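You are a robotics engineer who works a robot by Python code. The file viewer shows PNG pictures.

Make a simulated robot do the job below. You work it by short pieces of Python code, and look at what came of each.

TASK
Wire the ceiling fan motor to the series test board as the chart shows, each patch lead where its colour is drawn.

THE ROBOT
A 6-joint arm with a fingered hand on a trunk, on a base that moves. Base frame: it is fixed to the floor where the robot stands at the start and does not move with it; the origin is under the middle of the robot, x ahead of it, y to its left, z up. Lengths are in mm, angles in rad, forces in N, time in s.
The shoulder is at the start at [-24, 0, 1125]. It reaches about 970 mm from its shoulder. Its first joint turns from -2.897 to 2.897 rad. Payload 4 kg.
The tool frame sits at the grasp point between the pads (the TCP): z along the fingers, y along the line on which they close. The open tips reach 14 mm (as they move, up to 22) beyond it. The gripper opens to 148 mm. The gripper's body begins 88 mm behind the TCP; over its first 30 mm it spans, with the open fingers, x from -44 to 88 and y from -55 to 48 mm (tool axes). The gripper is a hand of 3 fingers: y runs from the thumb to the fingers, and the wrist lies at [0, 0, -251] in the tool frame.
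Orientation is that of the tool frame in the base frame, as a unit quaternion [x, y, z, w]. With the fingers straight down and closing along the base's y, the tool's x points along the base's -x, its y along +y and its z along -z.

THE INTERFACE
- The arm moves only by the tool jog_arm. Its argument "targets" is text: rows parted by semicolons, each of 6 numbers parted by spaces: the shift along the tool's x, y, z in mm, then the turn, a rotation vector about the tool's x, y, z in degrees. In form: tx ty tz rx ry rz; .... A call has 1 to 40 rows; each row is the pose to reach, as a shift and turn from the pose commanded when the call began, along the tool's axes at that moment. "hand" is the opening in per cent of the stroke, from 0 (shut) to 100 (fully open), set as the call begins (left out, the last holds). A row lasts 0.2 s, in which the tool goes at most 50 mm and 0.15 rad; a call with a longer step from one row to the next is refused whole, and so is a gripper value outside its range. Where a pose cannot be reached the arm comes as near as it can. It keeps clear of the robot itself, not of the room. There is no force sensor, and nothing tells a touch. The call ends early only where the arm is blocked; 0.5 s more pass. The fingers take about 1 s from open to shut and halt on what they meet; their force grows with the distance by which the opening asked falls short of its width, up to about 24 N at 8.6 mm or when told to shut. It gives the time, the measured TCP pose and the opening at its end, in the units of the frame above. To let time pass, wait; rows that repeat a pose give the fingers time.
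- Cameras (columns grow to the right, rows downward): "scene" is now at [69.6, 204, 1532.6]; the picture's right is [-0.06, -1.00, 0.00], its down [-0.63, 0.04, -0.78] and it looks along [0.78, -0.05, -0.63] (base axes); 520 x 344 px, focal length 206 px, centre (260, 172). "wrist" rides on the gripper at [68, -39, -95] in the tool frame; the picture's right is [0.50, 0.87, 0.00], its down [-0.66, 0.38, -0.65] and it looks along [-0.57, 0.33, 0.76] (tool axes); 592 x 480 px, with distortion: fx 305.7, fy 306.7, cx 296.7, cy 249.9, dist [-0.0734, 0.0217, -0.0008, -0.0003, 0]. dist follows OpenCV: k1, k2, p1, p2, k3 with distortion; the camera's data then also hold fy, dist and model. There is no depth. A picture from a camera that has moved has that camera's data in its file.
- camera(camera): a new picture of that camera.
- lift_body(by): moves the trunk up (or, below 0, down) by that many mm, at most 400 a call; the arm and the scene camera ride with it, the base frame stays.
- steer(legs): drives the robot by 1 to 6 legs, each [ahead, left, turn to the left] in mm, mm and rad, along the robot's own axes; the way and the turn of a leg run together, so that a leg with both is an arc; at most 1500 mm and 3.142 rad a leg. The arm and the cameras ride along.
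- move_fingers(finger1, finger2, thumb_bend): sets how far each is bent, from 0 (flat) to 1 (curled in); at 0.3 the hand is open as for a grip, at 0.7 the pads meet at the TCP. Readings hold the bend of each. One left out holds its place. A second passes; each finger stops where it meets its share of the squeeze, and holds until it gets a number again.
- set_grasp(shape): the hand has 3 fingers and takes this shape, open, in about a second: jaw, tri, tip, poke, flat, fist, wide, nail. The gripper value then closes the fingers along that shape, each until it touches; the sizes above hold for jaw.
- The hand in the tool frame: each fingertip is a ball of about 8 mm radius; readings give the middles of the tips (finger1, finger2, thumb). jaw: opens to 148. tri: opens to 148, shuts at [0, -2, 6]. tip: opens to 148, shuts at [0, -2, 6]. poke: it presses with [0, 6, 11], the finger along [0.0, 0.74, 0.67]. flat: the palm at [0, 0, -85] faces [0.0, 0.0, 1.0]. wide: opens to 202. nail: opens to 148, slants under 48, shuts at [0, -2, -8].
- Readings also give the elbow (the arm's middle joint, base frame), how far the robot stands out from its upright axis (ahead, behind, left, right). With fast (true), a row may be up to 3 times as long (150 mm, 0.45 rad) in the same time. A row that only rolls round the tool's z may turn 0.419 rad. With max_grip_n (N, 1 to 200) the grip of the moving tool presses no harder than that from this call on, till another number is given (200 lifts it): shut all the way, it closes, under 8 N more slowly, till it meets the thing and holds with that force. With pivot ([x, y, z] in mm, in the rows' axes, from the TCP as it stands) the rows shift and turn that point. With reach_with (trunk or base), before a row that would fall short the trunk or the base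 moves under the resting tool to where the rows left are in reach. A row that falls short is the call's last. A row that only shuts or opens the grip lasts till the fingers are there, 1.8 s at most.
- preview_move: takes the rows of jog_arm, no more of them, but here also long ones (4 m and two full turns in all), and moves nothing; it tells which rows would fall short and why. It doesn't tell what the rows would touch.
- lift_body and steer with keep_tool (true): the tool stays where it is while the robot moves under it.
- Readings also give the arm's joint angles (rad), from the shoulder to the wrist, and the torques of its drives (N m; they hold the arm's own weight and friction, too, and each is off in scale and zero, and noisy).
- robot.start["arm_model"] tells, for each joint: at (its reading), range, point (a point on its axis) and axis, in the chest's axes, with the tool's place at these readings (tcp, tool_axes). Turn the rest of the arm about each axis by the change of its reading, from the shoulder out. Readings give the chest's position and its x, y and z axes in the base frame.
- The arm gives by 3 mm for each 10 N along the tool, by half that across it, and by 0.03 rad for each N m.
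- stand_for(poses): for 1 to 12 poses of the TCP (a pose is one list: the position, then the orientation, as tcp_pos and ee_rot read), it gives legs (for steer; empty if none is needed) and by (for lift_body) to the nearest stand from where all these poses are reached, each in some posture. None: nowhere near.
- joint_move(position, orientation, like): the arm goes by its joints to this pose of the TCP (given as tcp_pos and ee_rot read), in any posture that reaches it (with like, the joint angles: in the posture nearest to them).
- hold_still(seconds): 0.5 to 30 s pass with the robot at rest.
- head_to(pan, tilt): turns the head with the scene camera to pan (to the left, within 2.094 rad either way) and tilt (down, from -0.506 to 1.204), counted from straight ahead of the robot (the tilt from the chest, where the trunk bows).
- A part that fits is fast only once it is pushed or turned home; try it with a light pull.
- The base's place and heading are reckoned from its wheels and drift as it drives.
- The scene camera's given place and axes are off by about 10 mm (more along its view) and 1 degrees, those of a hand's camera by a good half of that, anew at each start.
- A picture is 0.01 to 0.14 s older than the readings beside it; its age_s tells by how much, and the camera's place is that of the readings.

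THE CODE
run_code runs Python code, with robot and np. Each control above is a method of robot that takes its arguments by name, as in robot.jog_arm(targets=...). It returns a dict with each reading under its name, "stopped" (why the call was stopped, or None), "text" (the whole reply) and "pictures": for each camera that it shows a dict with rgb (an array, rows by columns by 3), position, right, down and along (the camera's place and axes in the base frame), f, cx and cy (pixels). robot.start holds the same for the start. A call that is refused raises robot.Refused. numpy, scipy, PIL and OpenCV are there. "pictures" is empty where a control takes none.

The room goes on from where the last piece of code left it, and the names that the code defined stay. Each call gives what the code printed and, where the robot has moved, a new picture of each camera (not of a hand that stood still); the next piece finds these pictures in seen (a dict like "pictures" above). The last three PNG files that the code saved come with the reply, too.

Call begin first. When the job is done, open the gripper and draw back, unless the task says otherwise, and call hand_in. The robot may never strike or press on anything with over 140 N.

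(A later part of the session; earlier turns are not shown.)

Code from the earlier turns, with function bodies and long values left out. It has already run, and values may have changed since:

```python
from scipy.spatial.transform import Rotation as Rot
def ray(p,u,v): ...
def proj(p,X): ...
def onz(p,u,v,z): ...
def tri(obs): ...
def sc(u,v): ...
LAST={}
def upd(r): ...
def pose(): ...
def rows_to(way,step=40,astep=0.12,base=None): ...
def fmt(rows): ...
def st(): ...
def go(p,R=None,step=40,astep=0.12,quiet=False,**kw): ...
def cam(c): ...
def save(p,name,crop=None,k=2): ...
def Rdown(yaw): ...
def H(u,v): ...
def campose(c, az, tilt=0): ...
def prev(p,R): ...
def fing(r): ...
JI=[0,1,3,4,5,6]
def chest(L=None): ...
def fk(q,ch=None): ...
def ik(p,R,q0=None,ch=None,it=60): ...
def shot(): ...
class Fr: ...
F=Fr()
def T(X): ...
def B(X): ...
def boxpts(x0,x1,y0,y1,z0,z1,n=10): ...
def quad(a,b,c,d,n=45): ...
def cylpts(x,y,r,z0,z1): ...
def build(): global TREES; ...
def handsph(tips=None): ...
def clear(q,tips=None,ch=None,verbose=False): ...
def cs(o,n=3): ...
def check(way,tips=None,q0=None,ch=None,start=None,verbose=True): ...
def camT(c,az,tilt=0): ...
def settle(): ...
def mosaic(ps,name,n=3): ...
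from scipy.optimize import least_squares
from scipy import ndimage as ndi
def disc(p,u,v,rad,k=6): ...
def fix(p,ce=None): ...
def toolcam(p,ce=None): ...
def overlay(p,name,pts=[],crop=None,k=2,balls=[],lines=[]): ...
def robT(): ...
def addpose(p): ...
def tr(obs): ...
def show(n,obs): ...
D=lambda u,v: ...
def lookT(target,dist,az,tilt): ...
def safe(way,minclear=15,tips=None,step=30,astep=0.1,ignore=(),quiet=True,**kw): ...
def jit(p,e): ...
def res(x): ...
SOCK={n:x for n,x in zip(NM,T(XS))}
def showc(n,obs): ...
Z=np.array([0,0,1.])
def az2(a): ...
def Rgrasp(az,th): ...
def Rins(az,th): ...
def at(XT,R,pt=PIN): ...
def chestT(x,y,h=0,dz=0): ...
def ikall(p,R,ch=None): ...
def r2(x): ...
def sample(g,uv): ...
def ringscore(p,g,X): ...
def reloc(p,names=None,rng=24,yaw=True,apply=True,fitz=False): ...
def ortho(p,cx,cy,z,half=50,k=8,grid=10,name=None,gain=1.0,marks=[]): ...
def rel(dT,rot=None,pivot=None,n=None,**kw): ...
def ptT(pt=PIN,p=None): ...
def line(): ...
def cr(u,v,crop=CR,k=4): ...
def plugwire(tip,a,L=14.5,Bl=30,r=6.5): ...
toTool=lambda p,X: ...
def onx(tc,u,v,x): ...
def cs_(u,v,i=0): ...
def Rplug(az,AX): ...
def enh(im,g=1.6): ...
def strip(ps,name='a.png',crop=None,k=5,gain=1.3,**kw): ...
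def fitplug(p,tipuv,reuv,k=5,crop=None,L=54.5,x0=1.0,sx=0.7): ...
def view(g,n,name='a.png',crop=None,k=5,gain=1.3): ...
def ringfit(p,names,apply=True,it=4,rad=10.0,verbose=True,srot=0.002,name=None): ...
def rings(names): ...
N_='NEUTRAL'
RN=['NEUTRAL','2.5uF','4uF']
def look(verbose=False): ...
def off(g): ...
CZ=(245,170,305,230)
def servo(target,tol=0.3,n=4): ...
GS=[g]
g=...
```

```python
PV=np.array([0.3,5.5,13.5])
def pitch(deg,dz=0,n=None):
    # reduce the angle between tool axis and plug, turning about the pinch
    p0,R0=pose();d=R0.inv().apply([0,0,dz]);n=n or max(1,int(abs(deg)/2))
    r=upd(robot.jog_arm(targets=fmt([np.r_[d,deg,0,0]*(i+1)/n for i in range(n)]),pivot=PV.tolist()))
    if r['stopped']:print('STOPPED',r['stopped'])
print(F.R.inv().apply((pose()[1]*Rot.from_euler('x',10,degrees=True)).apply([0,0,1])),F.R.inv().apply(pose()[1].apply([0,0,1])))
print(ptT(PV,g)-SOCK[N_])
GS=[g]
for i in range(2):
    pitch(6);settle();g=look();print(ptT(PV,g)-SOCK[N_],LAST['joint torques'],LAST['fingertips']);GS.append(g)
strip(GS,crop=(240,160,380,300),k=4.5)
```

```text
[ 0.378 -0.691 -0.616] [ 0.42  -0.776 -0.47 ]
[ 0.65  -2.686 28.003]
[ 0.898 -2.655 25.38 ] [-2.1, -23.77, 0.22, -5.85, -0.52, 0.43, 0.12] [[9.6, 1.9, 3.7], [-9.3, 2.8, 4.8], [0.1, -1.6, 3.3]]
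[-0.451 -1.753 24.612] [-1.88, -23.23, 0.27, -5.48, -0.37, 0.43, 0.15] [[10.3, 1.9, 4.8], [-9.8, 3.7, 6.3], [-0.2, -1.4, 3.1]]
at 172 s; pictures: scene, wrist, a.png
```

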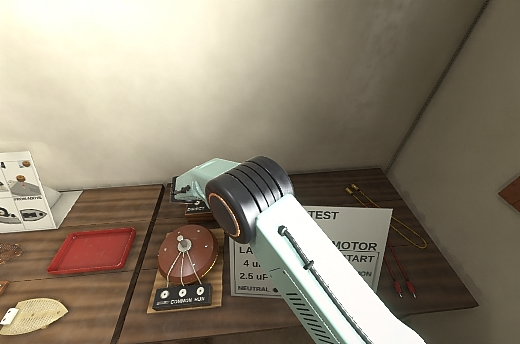

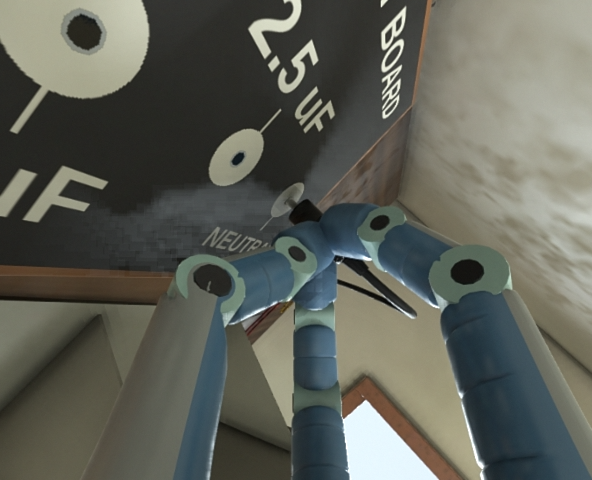

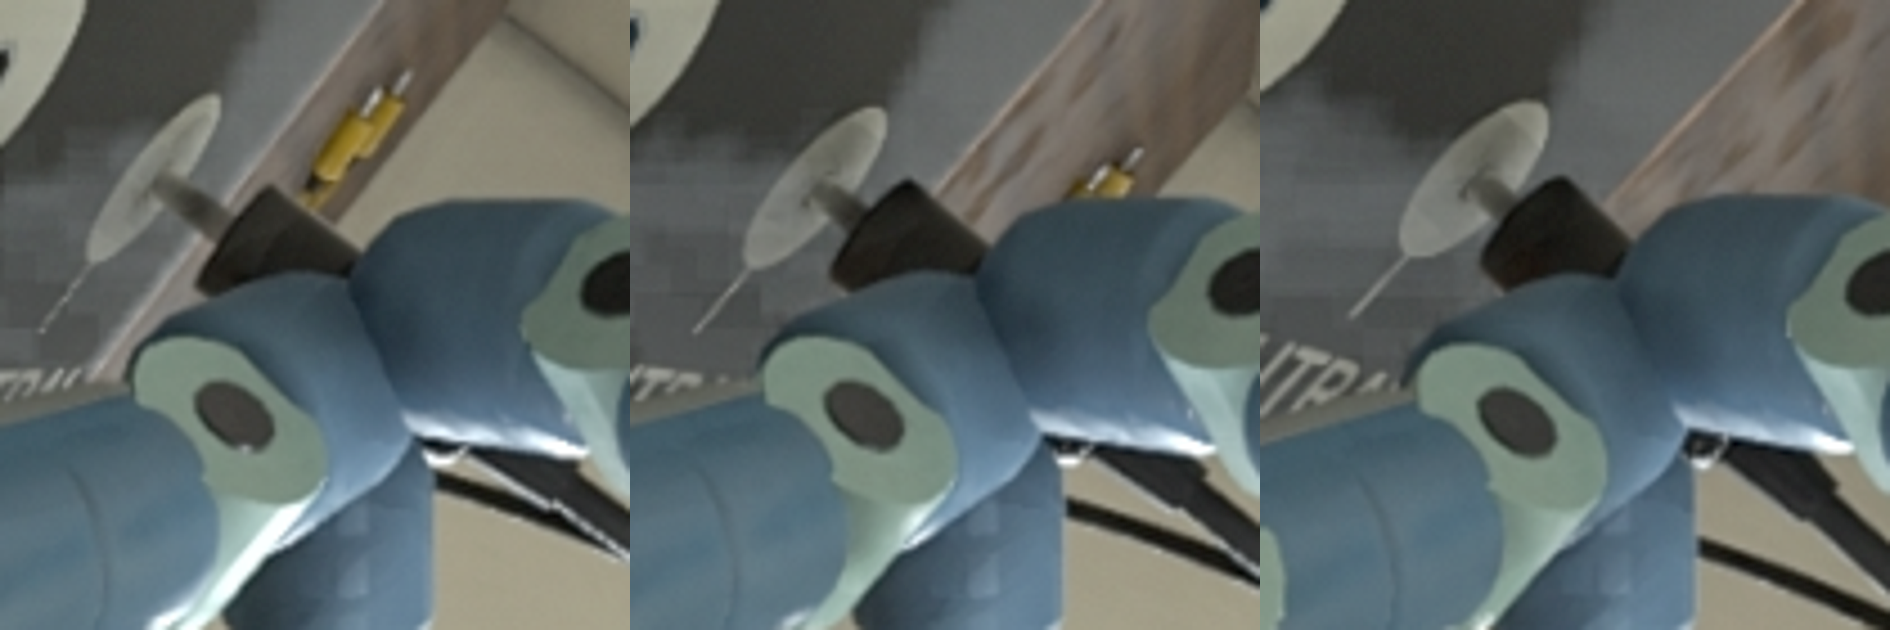

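```python
def force(t0):
    x,Rm,pts,axs=fk(LAST['joint angles']);c=x+Rm@PV;J=np.cross(axs,c-pts);dt=(np.array(LAST['joint torques'])-t0)[JI]
    w=np.array([1,1,1.5,3,3,0])[:,None];return F.R.inv().apply(np.linalg.lstsq(J*w/1000,-dt*w[:,0],rcond=None)[0]).round(1)
pitch(8);settle();g=look();print(ptT(PV,g)-SOCK[N_],LAST['joint torques']);t0=np.array(LAST['joint torques'])
GS=[g]
for i in range(4):
    e=ptT(PV,g)-SOCK[N_];rel([-0.6*e[0],-0.6*e[1],-2]);settle();g=look();print(ptT(PV,g)-SOCK[N_],force(t0),LAST['fingertips']);GS.append(g)
strip(GS,crop=(265,165,345,245),k=4.8)
```

```text
[ 0.728 -1.28  24.815] [-1.5, -24.75, 0.25, -7.23, -1.03, 0.41, 0.11]
[ 0.575 -0.817 24.518] [ 1.2 -0.4  5.7] [[10.3, 3.4, 6.1], [-9.4, 5.4, 6.1], [-0.6, -0.2, 2.3]]
[-0.356  0.193 23.137] [1.  0.1 5.8] [[10.5, 2.6, 4.8], [-9.4, 5.4, 6.1], [-0.6, -0.2, 2.3]]
[-0.709  1.282 21.202] [-0.9  1.7  5.3] [[10.1, 3.2, 4.6], [-9.4, 5.4, 6.1], [-0.6, -0.2, 2.3]]
[-1.117  1.037 19.263] [-1.1  3.2  5.3] [[9.7, 2.3, 5.2], [-8.6, 5.1, 4.7], [-0.6, -0.2, 2.3]]
at 178 s; pictures: scene, wrist, a.png
```

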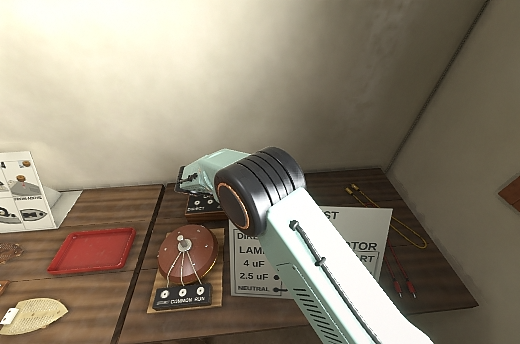

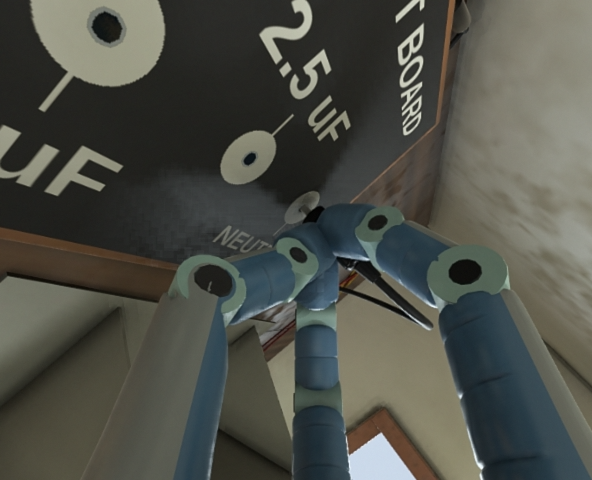

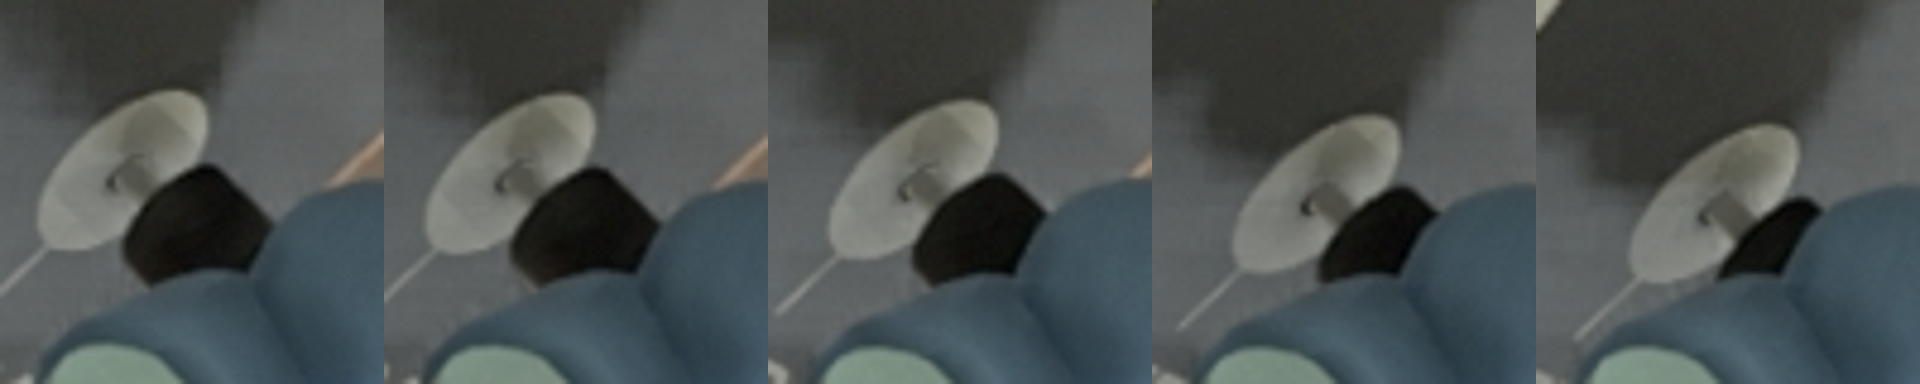

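```python
rel([0.8,-0.8,1.0])
upd(robot.jog_arm(targets='0 0 0 0 0 0',hand=13));line();g0=look()
zt=F.R.inv().apply(pose()[1].apply([0,0,1]));rel(-zt*22+[0,0,8],n=4);settle();g=look(True);line()
strip([g0,g],crop=(220,120,440,340),k=4)
```

```text
[780.1 150.7 907.4] w 19.1 [[16.3, 8.8, 6.1], [-16.0, 8.9, 6.0], [0.2, -17.2, 6.2]] [-1.89, -24.18, 0.22, -6.11, -0.51, 0.4, 0.1]
ringfit n 141 shift [-0.04 -0.3   0.53] rot [0.56 0.06 0.03] med 0.15 px
[773.2 163.4 932.1] w 18.3 [[16.1, 9.3, 5.4], [-14.9, 9.5, 6.3], [0.2, -17.2, 6.2]] [-1.79, -23.58, 0.35, -6.33, -0.54, 0.36, 0.12]
at 182 s; pictures: scene, wrist, a.png
```

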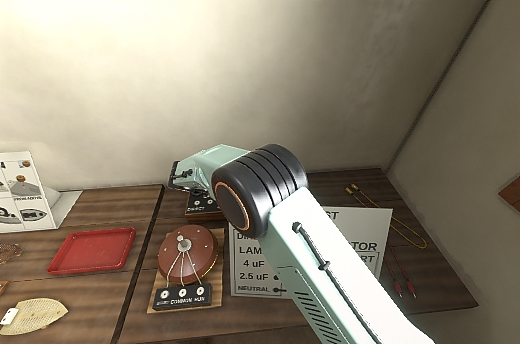

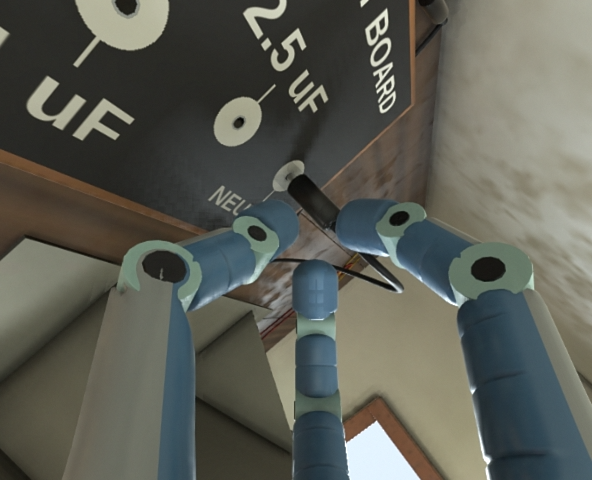

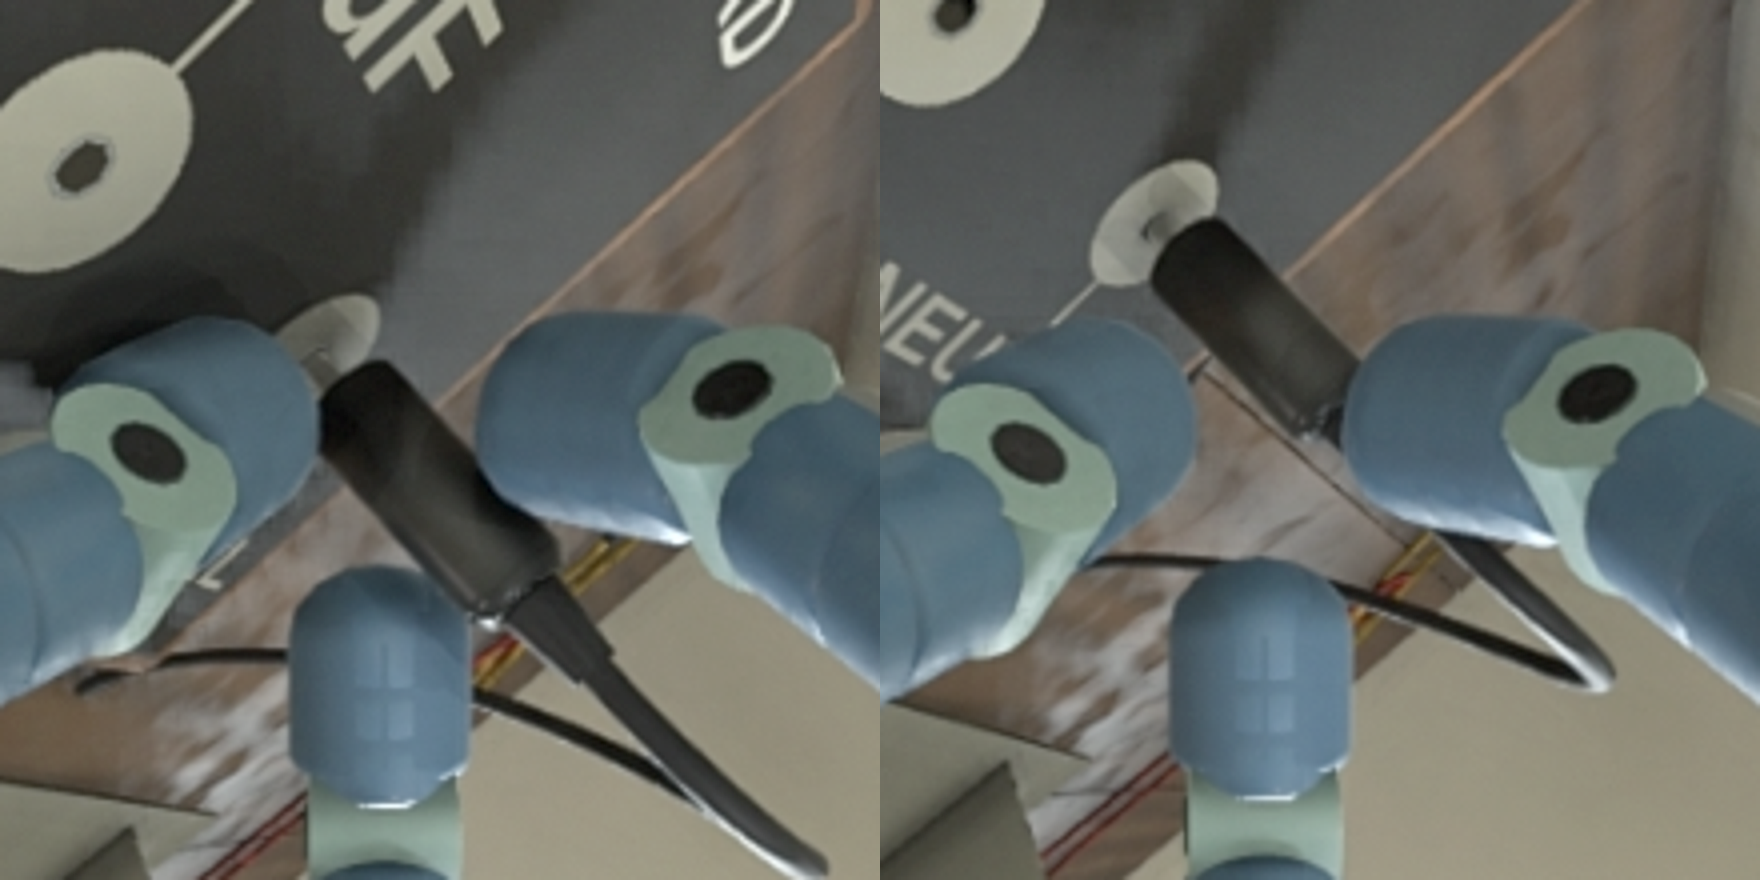

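```python
O=np.zeros(3)
rel([0,0,20],hand=35)
Rv=Rins(-75,0);w=[at(SOCK[N_]+[0,0,75],Rv,O)];check(w);safe(w,minclear=10,step=15,astep=0.08);settle();g=look(True);print(ptT(O,g)-SOCK[N_]);save(g,'a.png')
```

```text
ikerr 0.0 q [-0.36  0.7   1.27 -0.05  1.05  1.69] fing-board:39 hand-bulb:41 hand-chart:77 arm-chart:83
ringfit n 152 shift [-0.3  -1.05  0.52] rot [-1.05  2.45 -0.02] med 0.13 px
[-1.055  0.568 74.438]
at 186 s; pictures: scene, wrist, a.png
```

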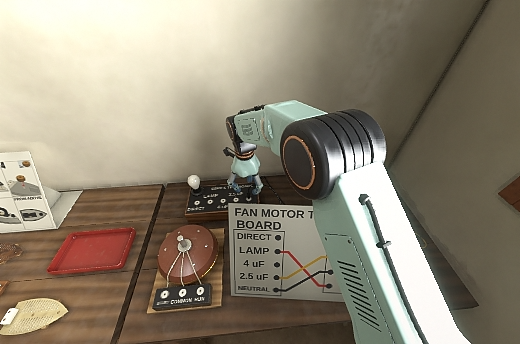

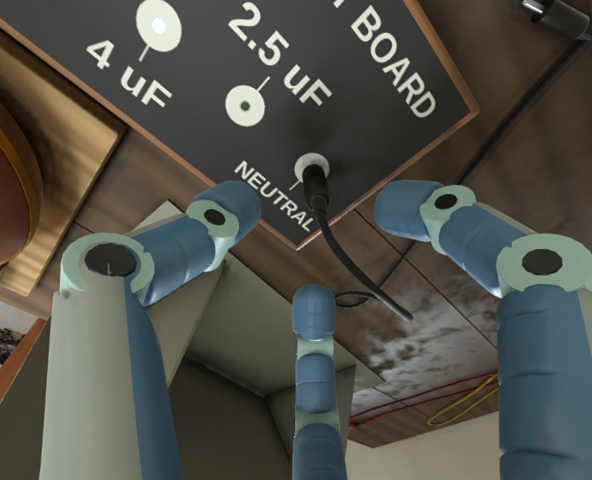

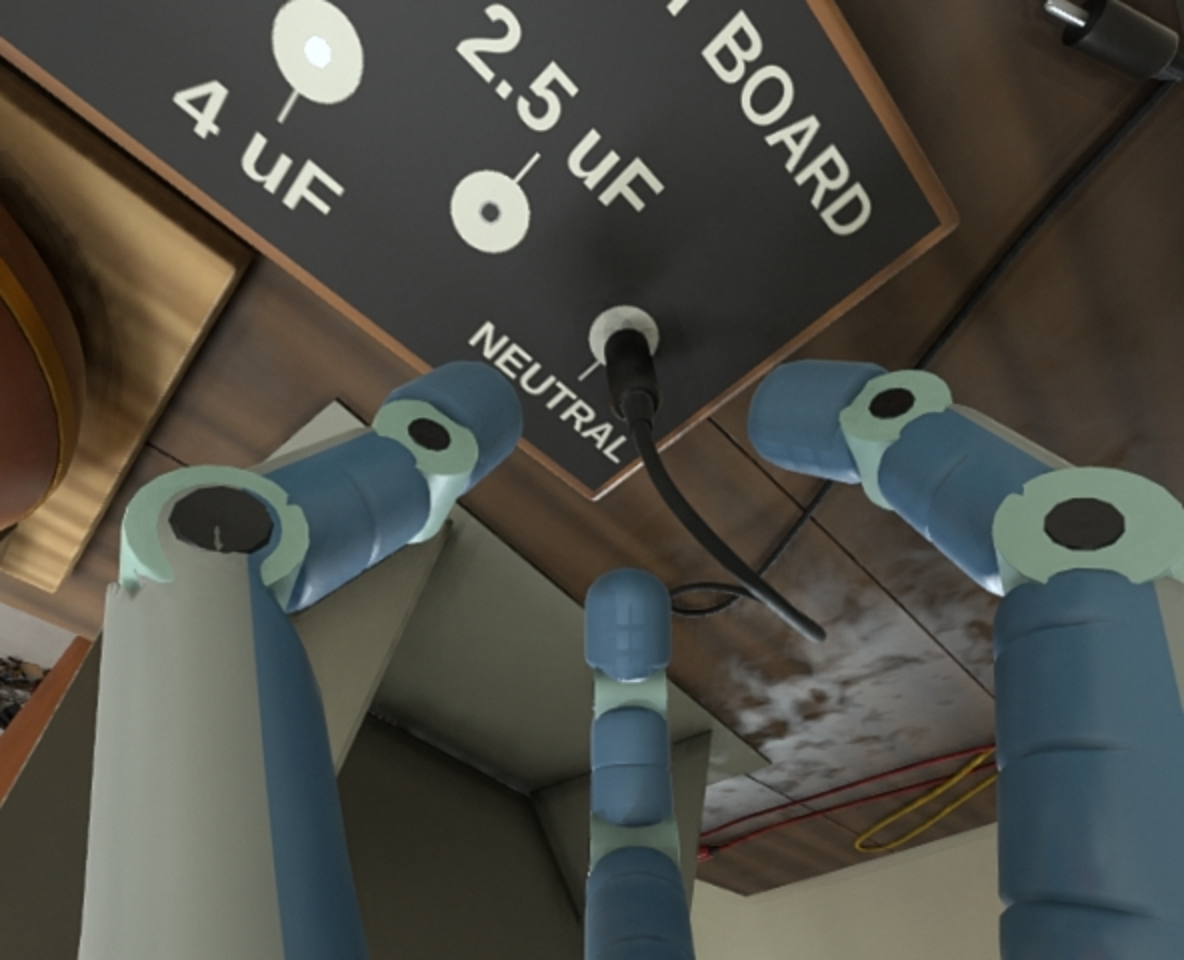

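```python
import inspect
def ringfit(p,names,apply=True,it=4,rad=10.0,verbose=True,srot=0.002,name=None):
    g=ndi.gaussian_filter(p['rgb'].astype(np.float32).mean(2),0.5);x=np.zeros(6)
    an=np.linspace(0,2*np.pi,60,endpoint=False);cc=np.stack([np.cos(an),np.sin(an),0*an],1);tt=np.stack([-np.sin(an),np.cos(an),0*an],1)
    def mv(X,x): return p['position']+Rot.from_rotvec(x[3:]).apply(X-p['position'])+x[:3]
    for k in range(it):
        PX=[];UV=[];NN=[]
        for n in names:
            X=B(SOCK[n]+rad*cc);D=X-p['position']
            if (D@p['along']).min()<15 or ((D@p['along'])/np.linalg.norm(D,axis=1)).min()<0.5: continue
            u=proj(p,mv(X,x));t=proj(p,mv(B(SOCK[n]+rad*cc+0.05*tt),x))-u;t/=np.linalg.norm(t,axis=1)[:,None];nr=np.stack([t[:,1],-t[:,0]],1)
            uc=proj(p,mv(B(SOCK[n])[None],x))[0];nr*=np.sign(((u-uc)*nr).sum(1))[:,None]
            for Xi,ui,ni in zip(X,u,nr):
                W=np.clip(abs((ui-uc)@ni)*(0.6 if k<2 else 0.3),2.2,16);s_=np.arange(-W,W+.01,0.2);v=sample(g,ui+s_[:,None]*ni)
                if np.isnan(v).any(): continue
                d=-np.gradient(v);i=np.argmax(d)
                if i<4 or i>len(v)-5 : continue
                hi,lo=v[max(0,i-8)],v[min(len(v)-1,i+8)]
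                if hi-lo<28: continue
                j=slice(max(0,i-5),i+6);w_=np.maximum(d[j],0)**2;PX.append(Xi);UV.append(ui+ni*(s_[j]@w_/w_.sum()));NN.append(ni)
        if len(PX)<15: print('ringfit failed');return
        PX,UV,NN=map(np.array,(PX,UV,NN))
        def rs(x):
            r=((proj(p,mv(PX,x))-UV)*NN).sum(1)/0.4
            return np.r_[np.sign(r)*np.sqrt(np.log1p(r*r))*0.5,x[:3]/2,x[3:]/srot]
        so=least_squares(rs,x,x_scale=[1,1,1,.003,.003,.003]);x=so.x
    sh=mv(B(SOCK[names[0]])[None],x)[0]-B(SOCK[names[0]])
    if verbose: print('ringfit n',len(PX),'shift',F.R.inv().apply(sh).round(2),'rot',np.degrees(x[3:]).round(2),'med %.2f px'%(np.median(np.abs(((proj(p,mv(PX,x))-UV)*NN).sum(1)))))
    if apply: F.t=F.t+sh
    return sh
ringfit(g,RN);e=ptT(O,g)-SOCK[N_];print(e)
print('plug top',T(onz(g,*H(638,402),882+40))-SOCK[N_])
rel([-e[0],-e[1],34-e[2]],n=4,hand=25);settle();g0=look(True);print(ptT(O,g0)-SOCK[N_])
upd(robot.jog_arm(targets='0 0 0 0 0 0',hand=0,max_grip_n=200));settle();line();g=look(True)
strip([g0,g],crop=(220,120,440,340),k=4)
```

```text
ringfit n 152 shift [-0.01 -0.01 -0.26] rot [-0.01  0.02 -0.01] med 0.22 px
[-1.048  0.581 74.693]
plug top [ 3.188  0.476 39.241]
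ringfit n 152 shift [ 0.06  0.37 -1.44] rot [0.03 0.05 0.07] med 0.31 px
[ 1.555 -1.631 33.356]
[783.5 142.2 909.6] w 7.3 [[9.6, 5.0, 5.7], [-11.0, 7.4, 6.2], [0.3, -10.8, 6.3]] [0.22, -24.81, 0.3, -7.27, -0.4, -0.06, 0.07]
ringfit n 139 shift [ 0.12 -0.1  -0.1 ] rot [0.04 0.06 0.09] med 0.31 px
at 189 s; pictures: scene, wrist, a.png
```

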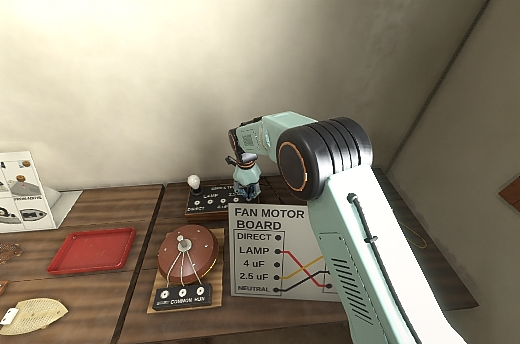

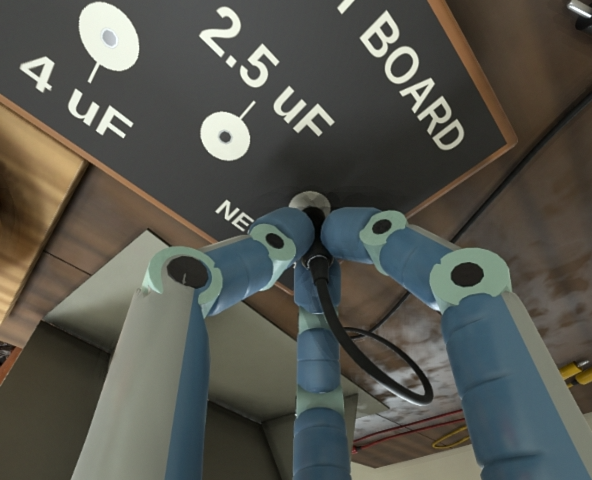

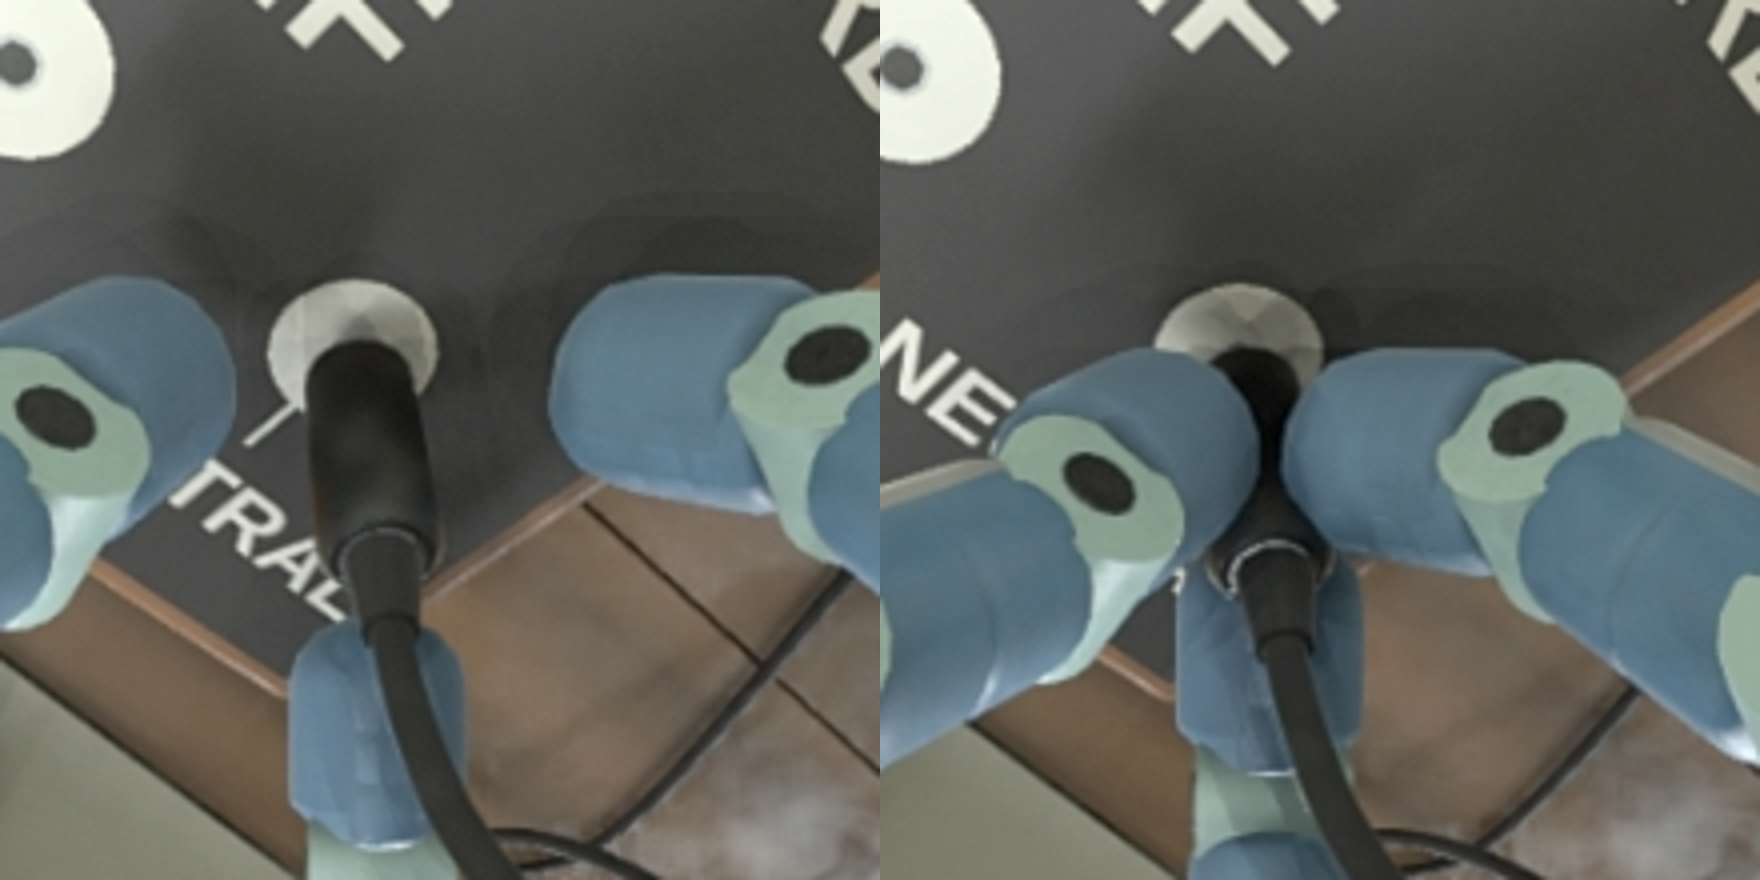

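```python
def cen(): return np.array(LAST['fingertips']).mean(0)
t0=np.array(LAST['joint torques']);GS=[g]
for i in range(4):
    e=ptT(cen(),g)-SOCK[N_];rel([-0.5*e[0],-0.5*e[1],-2]);settle();g=look();print(ptT(cen(),g)-SOCK[N_],force(t0),LAST['fingertips']);GS.append(g)
strip(GS,crop=(275,180,355,300),k=4.8)
```

```text
[ 0.165 -0.886 27.422] [ 0.6 -1.2  4.7] [[8.3, 4.9, 5.1], [-10.9, 6.7, 4.3], [0.3, -10.8, 6.3]]
[-0.146 -1.142 26.304] [ 0.2 -1.1  7.2] [[8.3, 4.9, 5.1], [-10.9, 6.7, 4.3], [-0.2, -9.4, 6.3]]
[-0.38   0.875 24.561] [ 0.1 -1.8 10.5] [[8.3, 4.9, 5.1], [-10.6, 4.9, 5.3], [0.0, -11.3, 5.4]]
[-0.424  0.843 24.126] [ 0.3 -1.7 10.8] [[8.3, 4.9, 5.1], [-10.6, 4.9, 5.3], [0.0, -11.3, 5.4]]
at 194 s; pictures: scene, wrist, a.png
```

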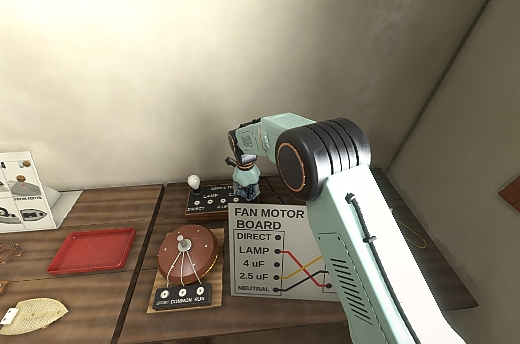

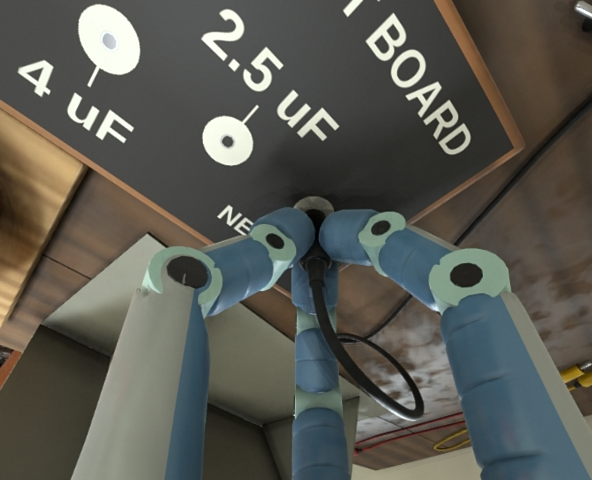

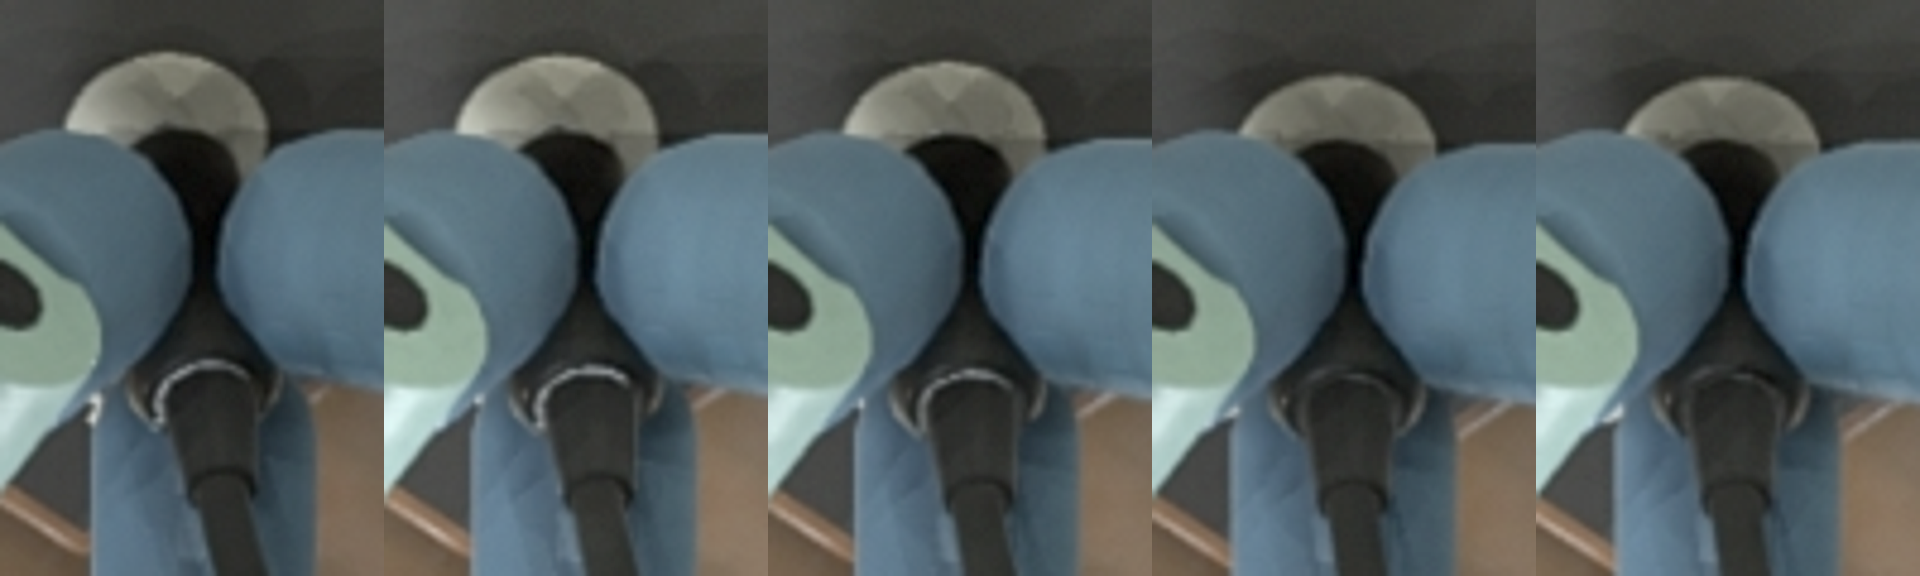

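```python
GS=[g]
for i in range(4):
    e=ptT(cen(),g)-SOCK[N_];rel([-0.3*e[0],-0.3*e[1],-2]);settle();g=look();f=force(t0);print(ptT(cen(),g)-SOCK[N_],f,LAST['fingertips']);GS.append(g)
    if f[2]>25:break
strip(GS,crop=(275,180,355,300),k=4.8)
```

```text
[ 0.117  0.782 21.68 ] [-0.6 -1.6  9.9] [[8.3, 4.9, 5.1], [-10.6, 4.9, 5.3], [0.0, -11.3, 5.4]]
[ 0.052  0.538 20.562] [-0.1 -1.6  9.9] [[8.3, 4.9, 5.1], [-10.6, 4.9, 5.3], [0.3, -10.7, 4.5]]
[-0.038  0.497 19.816] [ 0.2 -1.5 12.5] [[8.3, 4.9, 5.1], [-10.6, 4.9, 5.3], [0.3, -10.7, 4.5]]
[ 0.036  0.38  19.427] [ 0.3  0.3 16.3] [[9.0, 4.1, 4.5], [-10.6, 4.9, 5.3], [-0.2, -10.2, 5.7]]
at 199 s; pictures: scene, wrist, a.png
```

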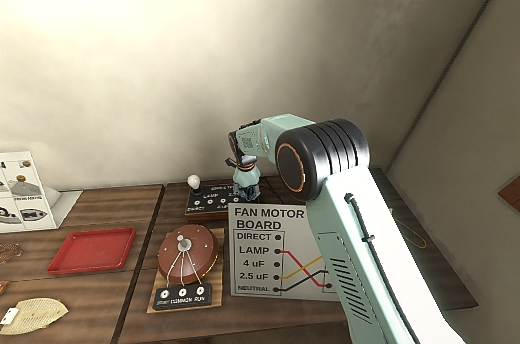

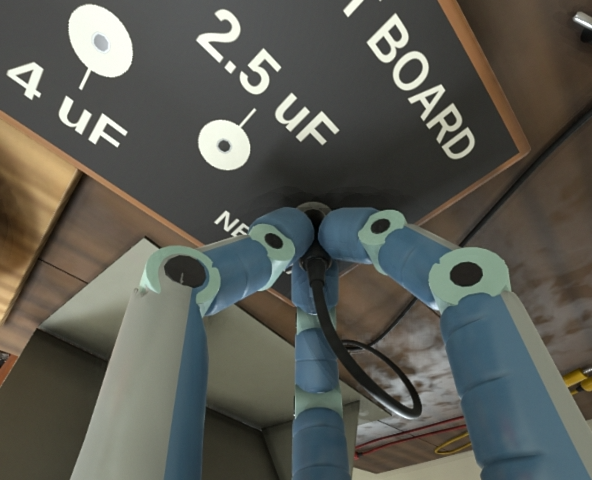

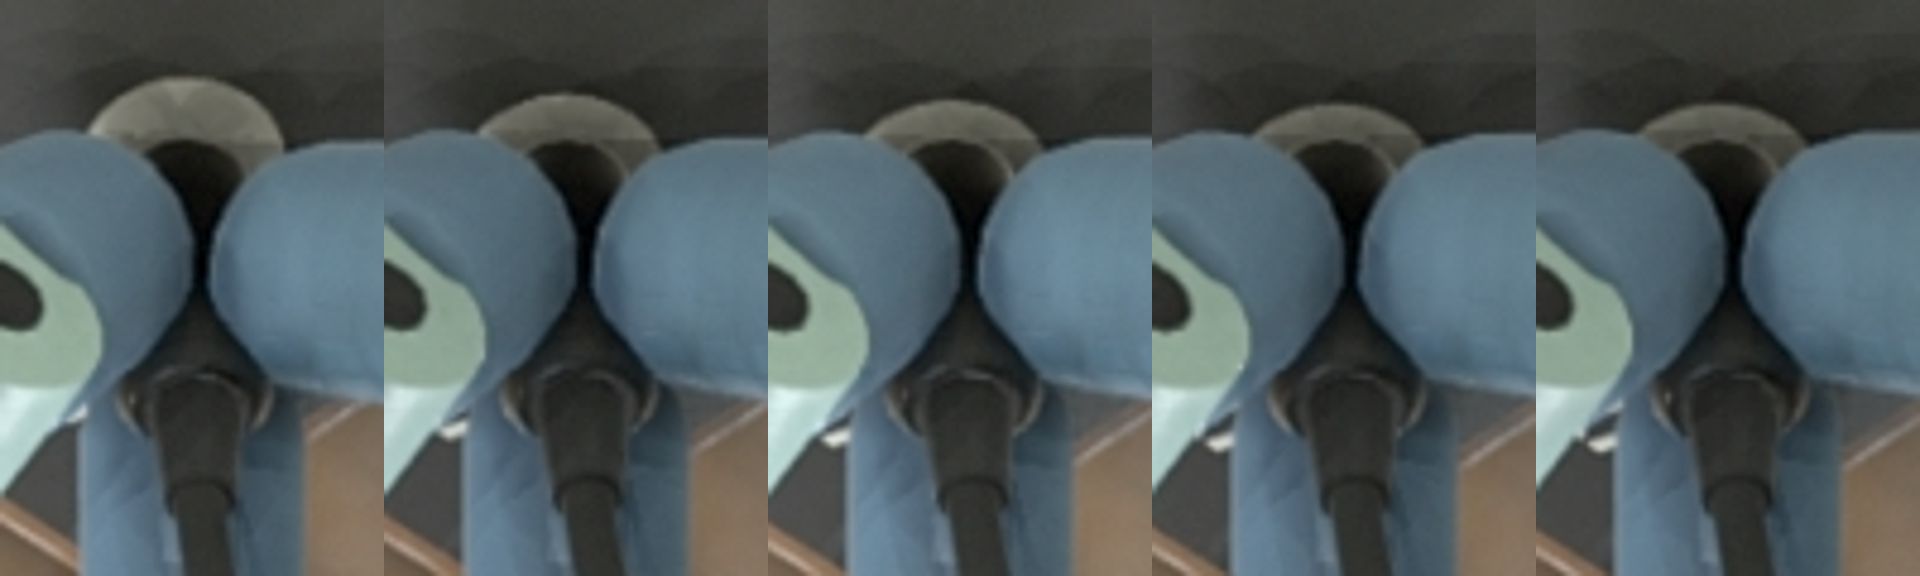

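```python
GS=[]
rel([0,0,-2]);settle();g=look();print(ptT(cen(),g)-SOCK[N_],force(t0));GS.append(g)
for i in range(7):
    rel([0,0,2]);g=look();f=force(t0);print(ptT(cen(),g)-SOCK[N_],f)
    if f[2]<-2.0:break
GS.append(g)
rel([0,0,-1.5])
upd(robot.jog_arm(targets='0 0 0 0 0 0',hand=28));settle();g=look();GS.append(g)
overlay(g,'b.png',crop=(270,170,360,320),k=6,lines=plugwire(B(SOCK[N_]-[0,0,14.5]),-Z)[2:])
strip(GS,crop=(275,180,355,300),k=4.8)
```

```text
[-0.137  0.317 19.091] [ 0.4  1.2 20.2]
[-0.309  0.351 19.132] [ 2.4  1.  16. ]
[-0.416  0.354 19.32 ] [ 3.6  1.  10.9]
[-0.42   0.327 19.674] [ 2.7 -1.5  8. ]
[-0.27  -0.411 19.735] [ 3.8 -1.4  4.4]
[-0.665  0.422 20.226] [3.6 0.4 1.3]
[-0.206  0.127 20.239] [ 2.  -2.  -3.9]
at 206 s; pictures: scene, wrist, b.png, a.png
```

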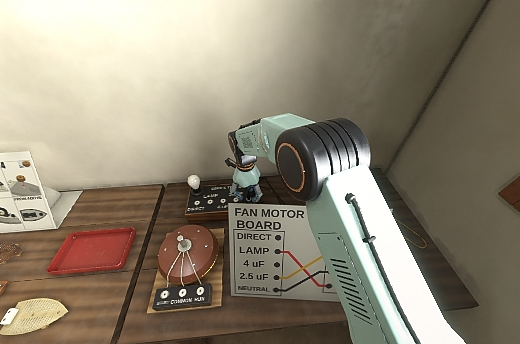

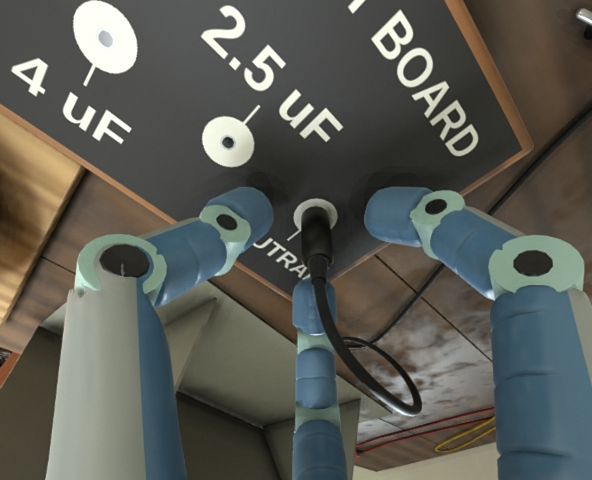

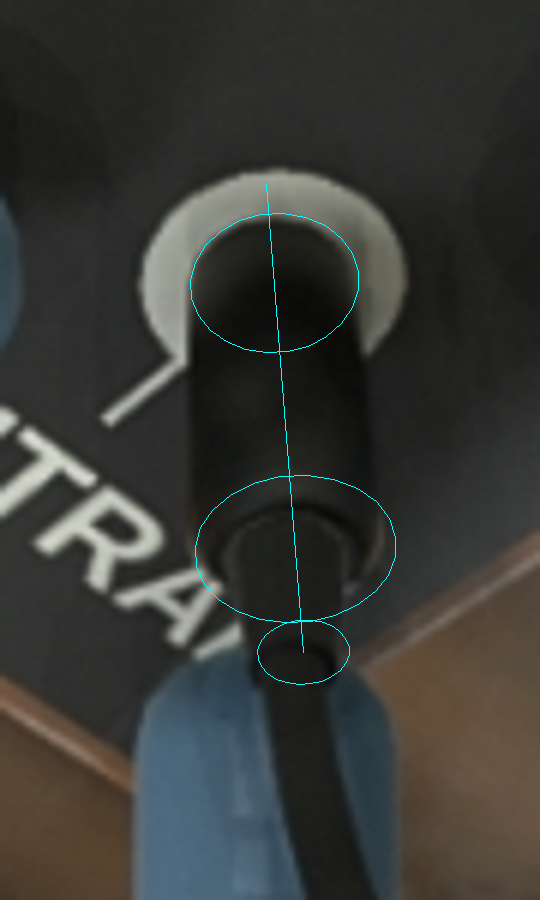

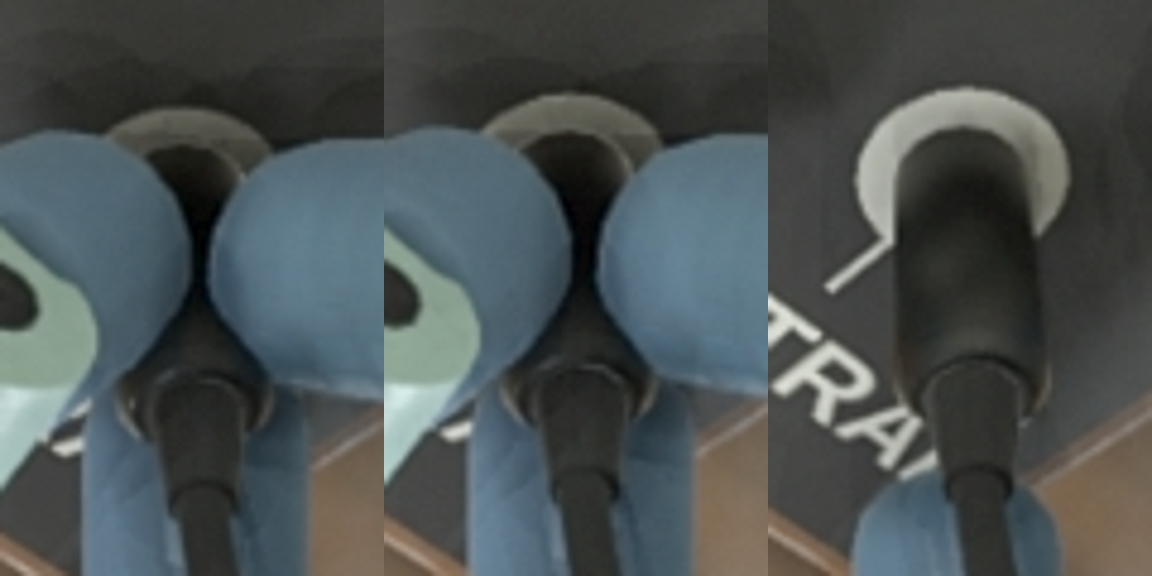

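```python
rel([0,0,30],hand=45);rel([0,0,100])
w=[at([790,100,1120],Rins(-75,0),O)];check(w);safe(w,hand=100)
w=[camT([790,30,1230],90,0)];check(w);safe(w);settle();g=fix(shot());save(g,'a.png');st()
ortho(g,810,40,826.5,half=200,k=2.5,grid=40,name='b.png',gain=1.4);
```

```text
ikerr 0.0 q [-0.28  0.55  1.05 -0.04  1.41  1.6 ] hand-backwall:100 arm-backwall:120 fing-backwall:120 fing-chart:133
ikerr 0.0 q [0.13 0.53 1.3  0.74 1.36 0.17] fing-backwall:95 hand-backwall:112 fing-chart:119 arm-backwall:120
t 212.8 tcp [750.2, 270.8, 1108.0] q [0.729, 0.591, 0.124, -0.323] w 147.6 stop None 
  j [0.127, 0.543, 0.0, 1.274, 0.737, 1.367, 0.175] base [235.3, 12.1, 0.314] elbow [469.9, 55.9, 1391.6]
at 213 s; pictures: scene, wrist, a.png, b.png
```

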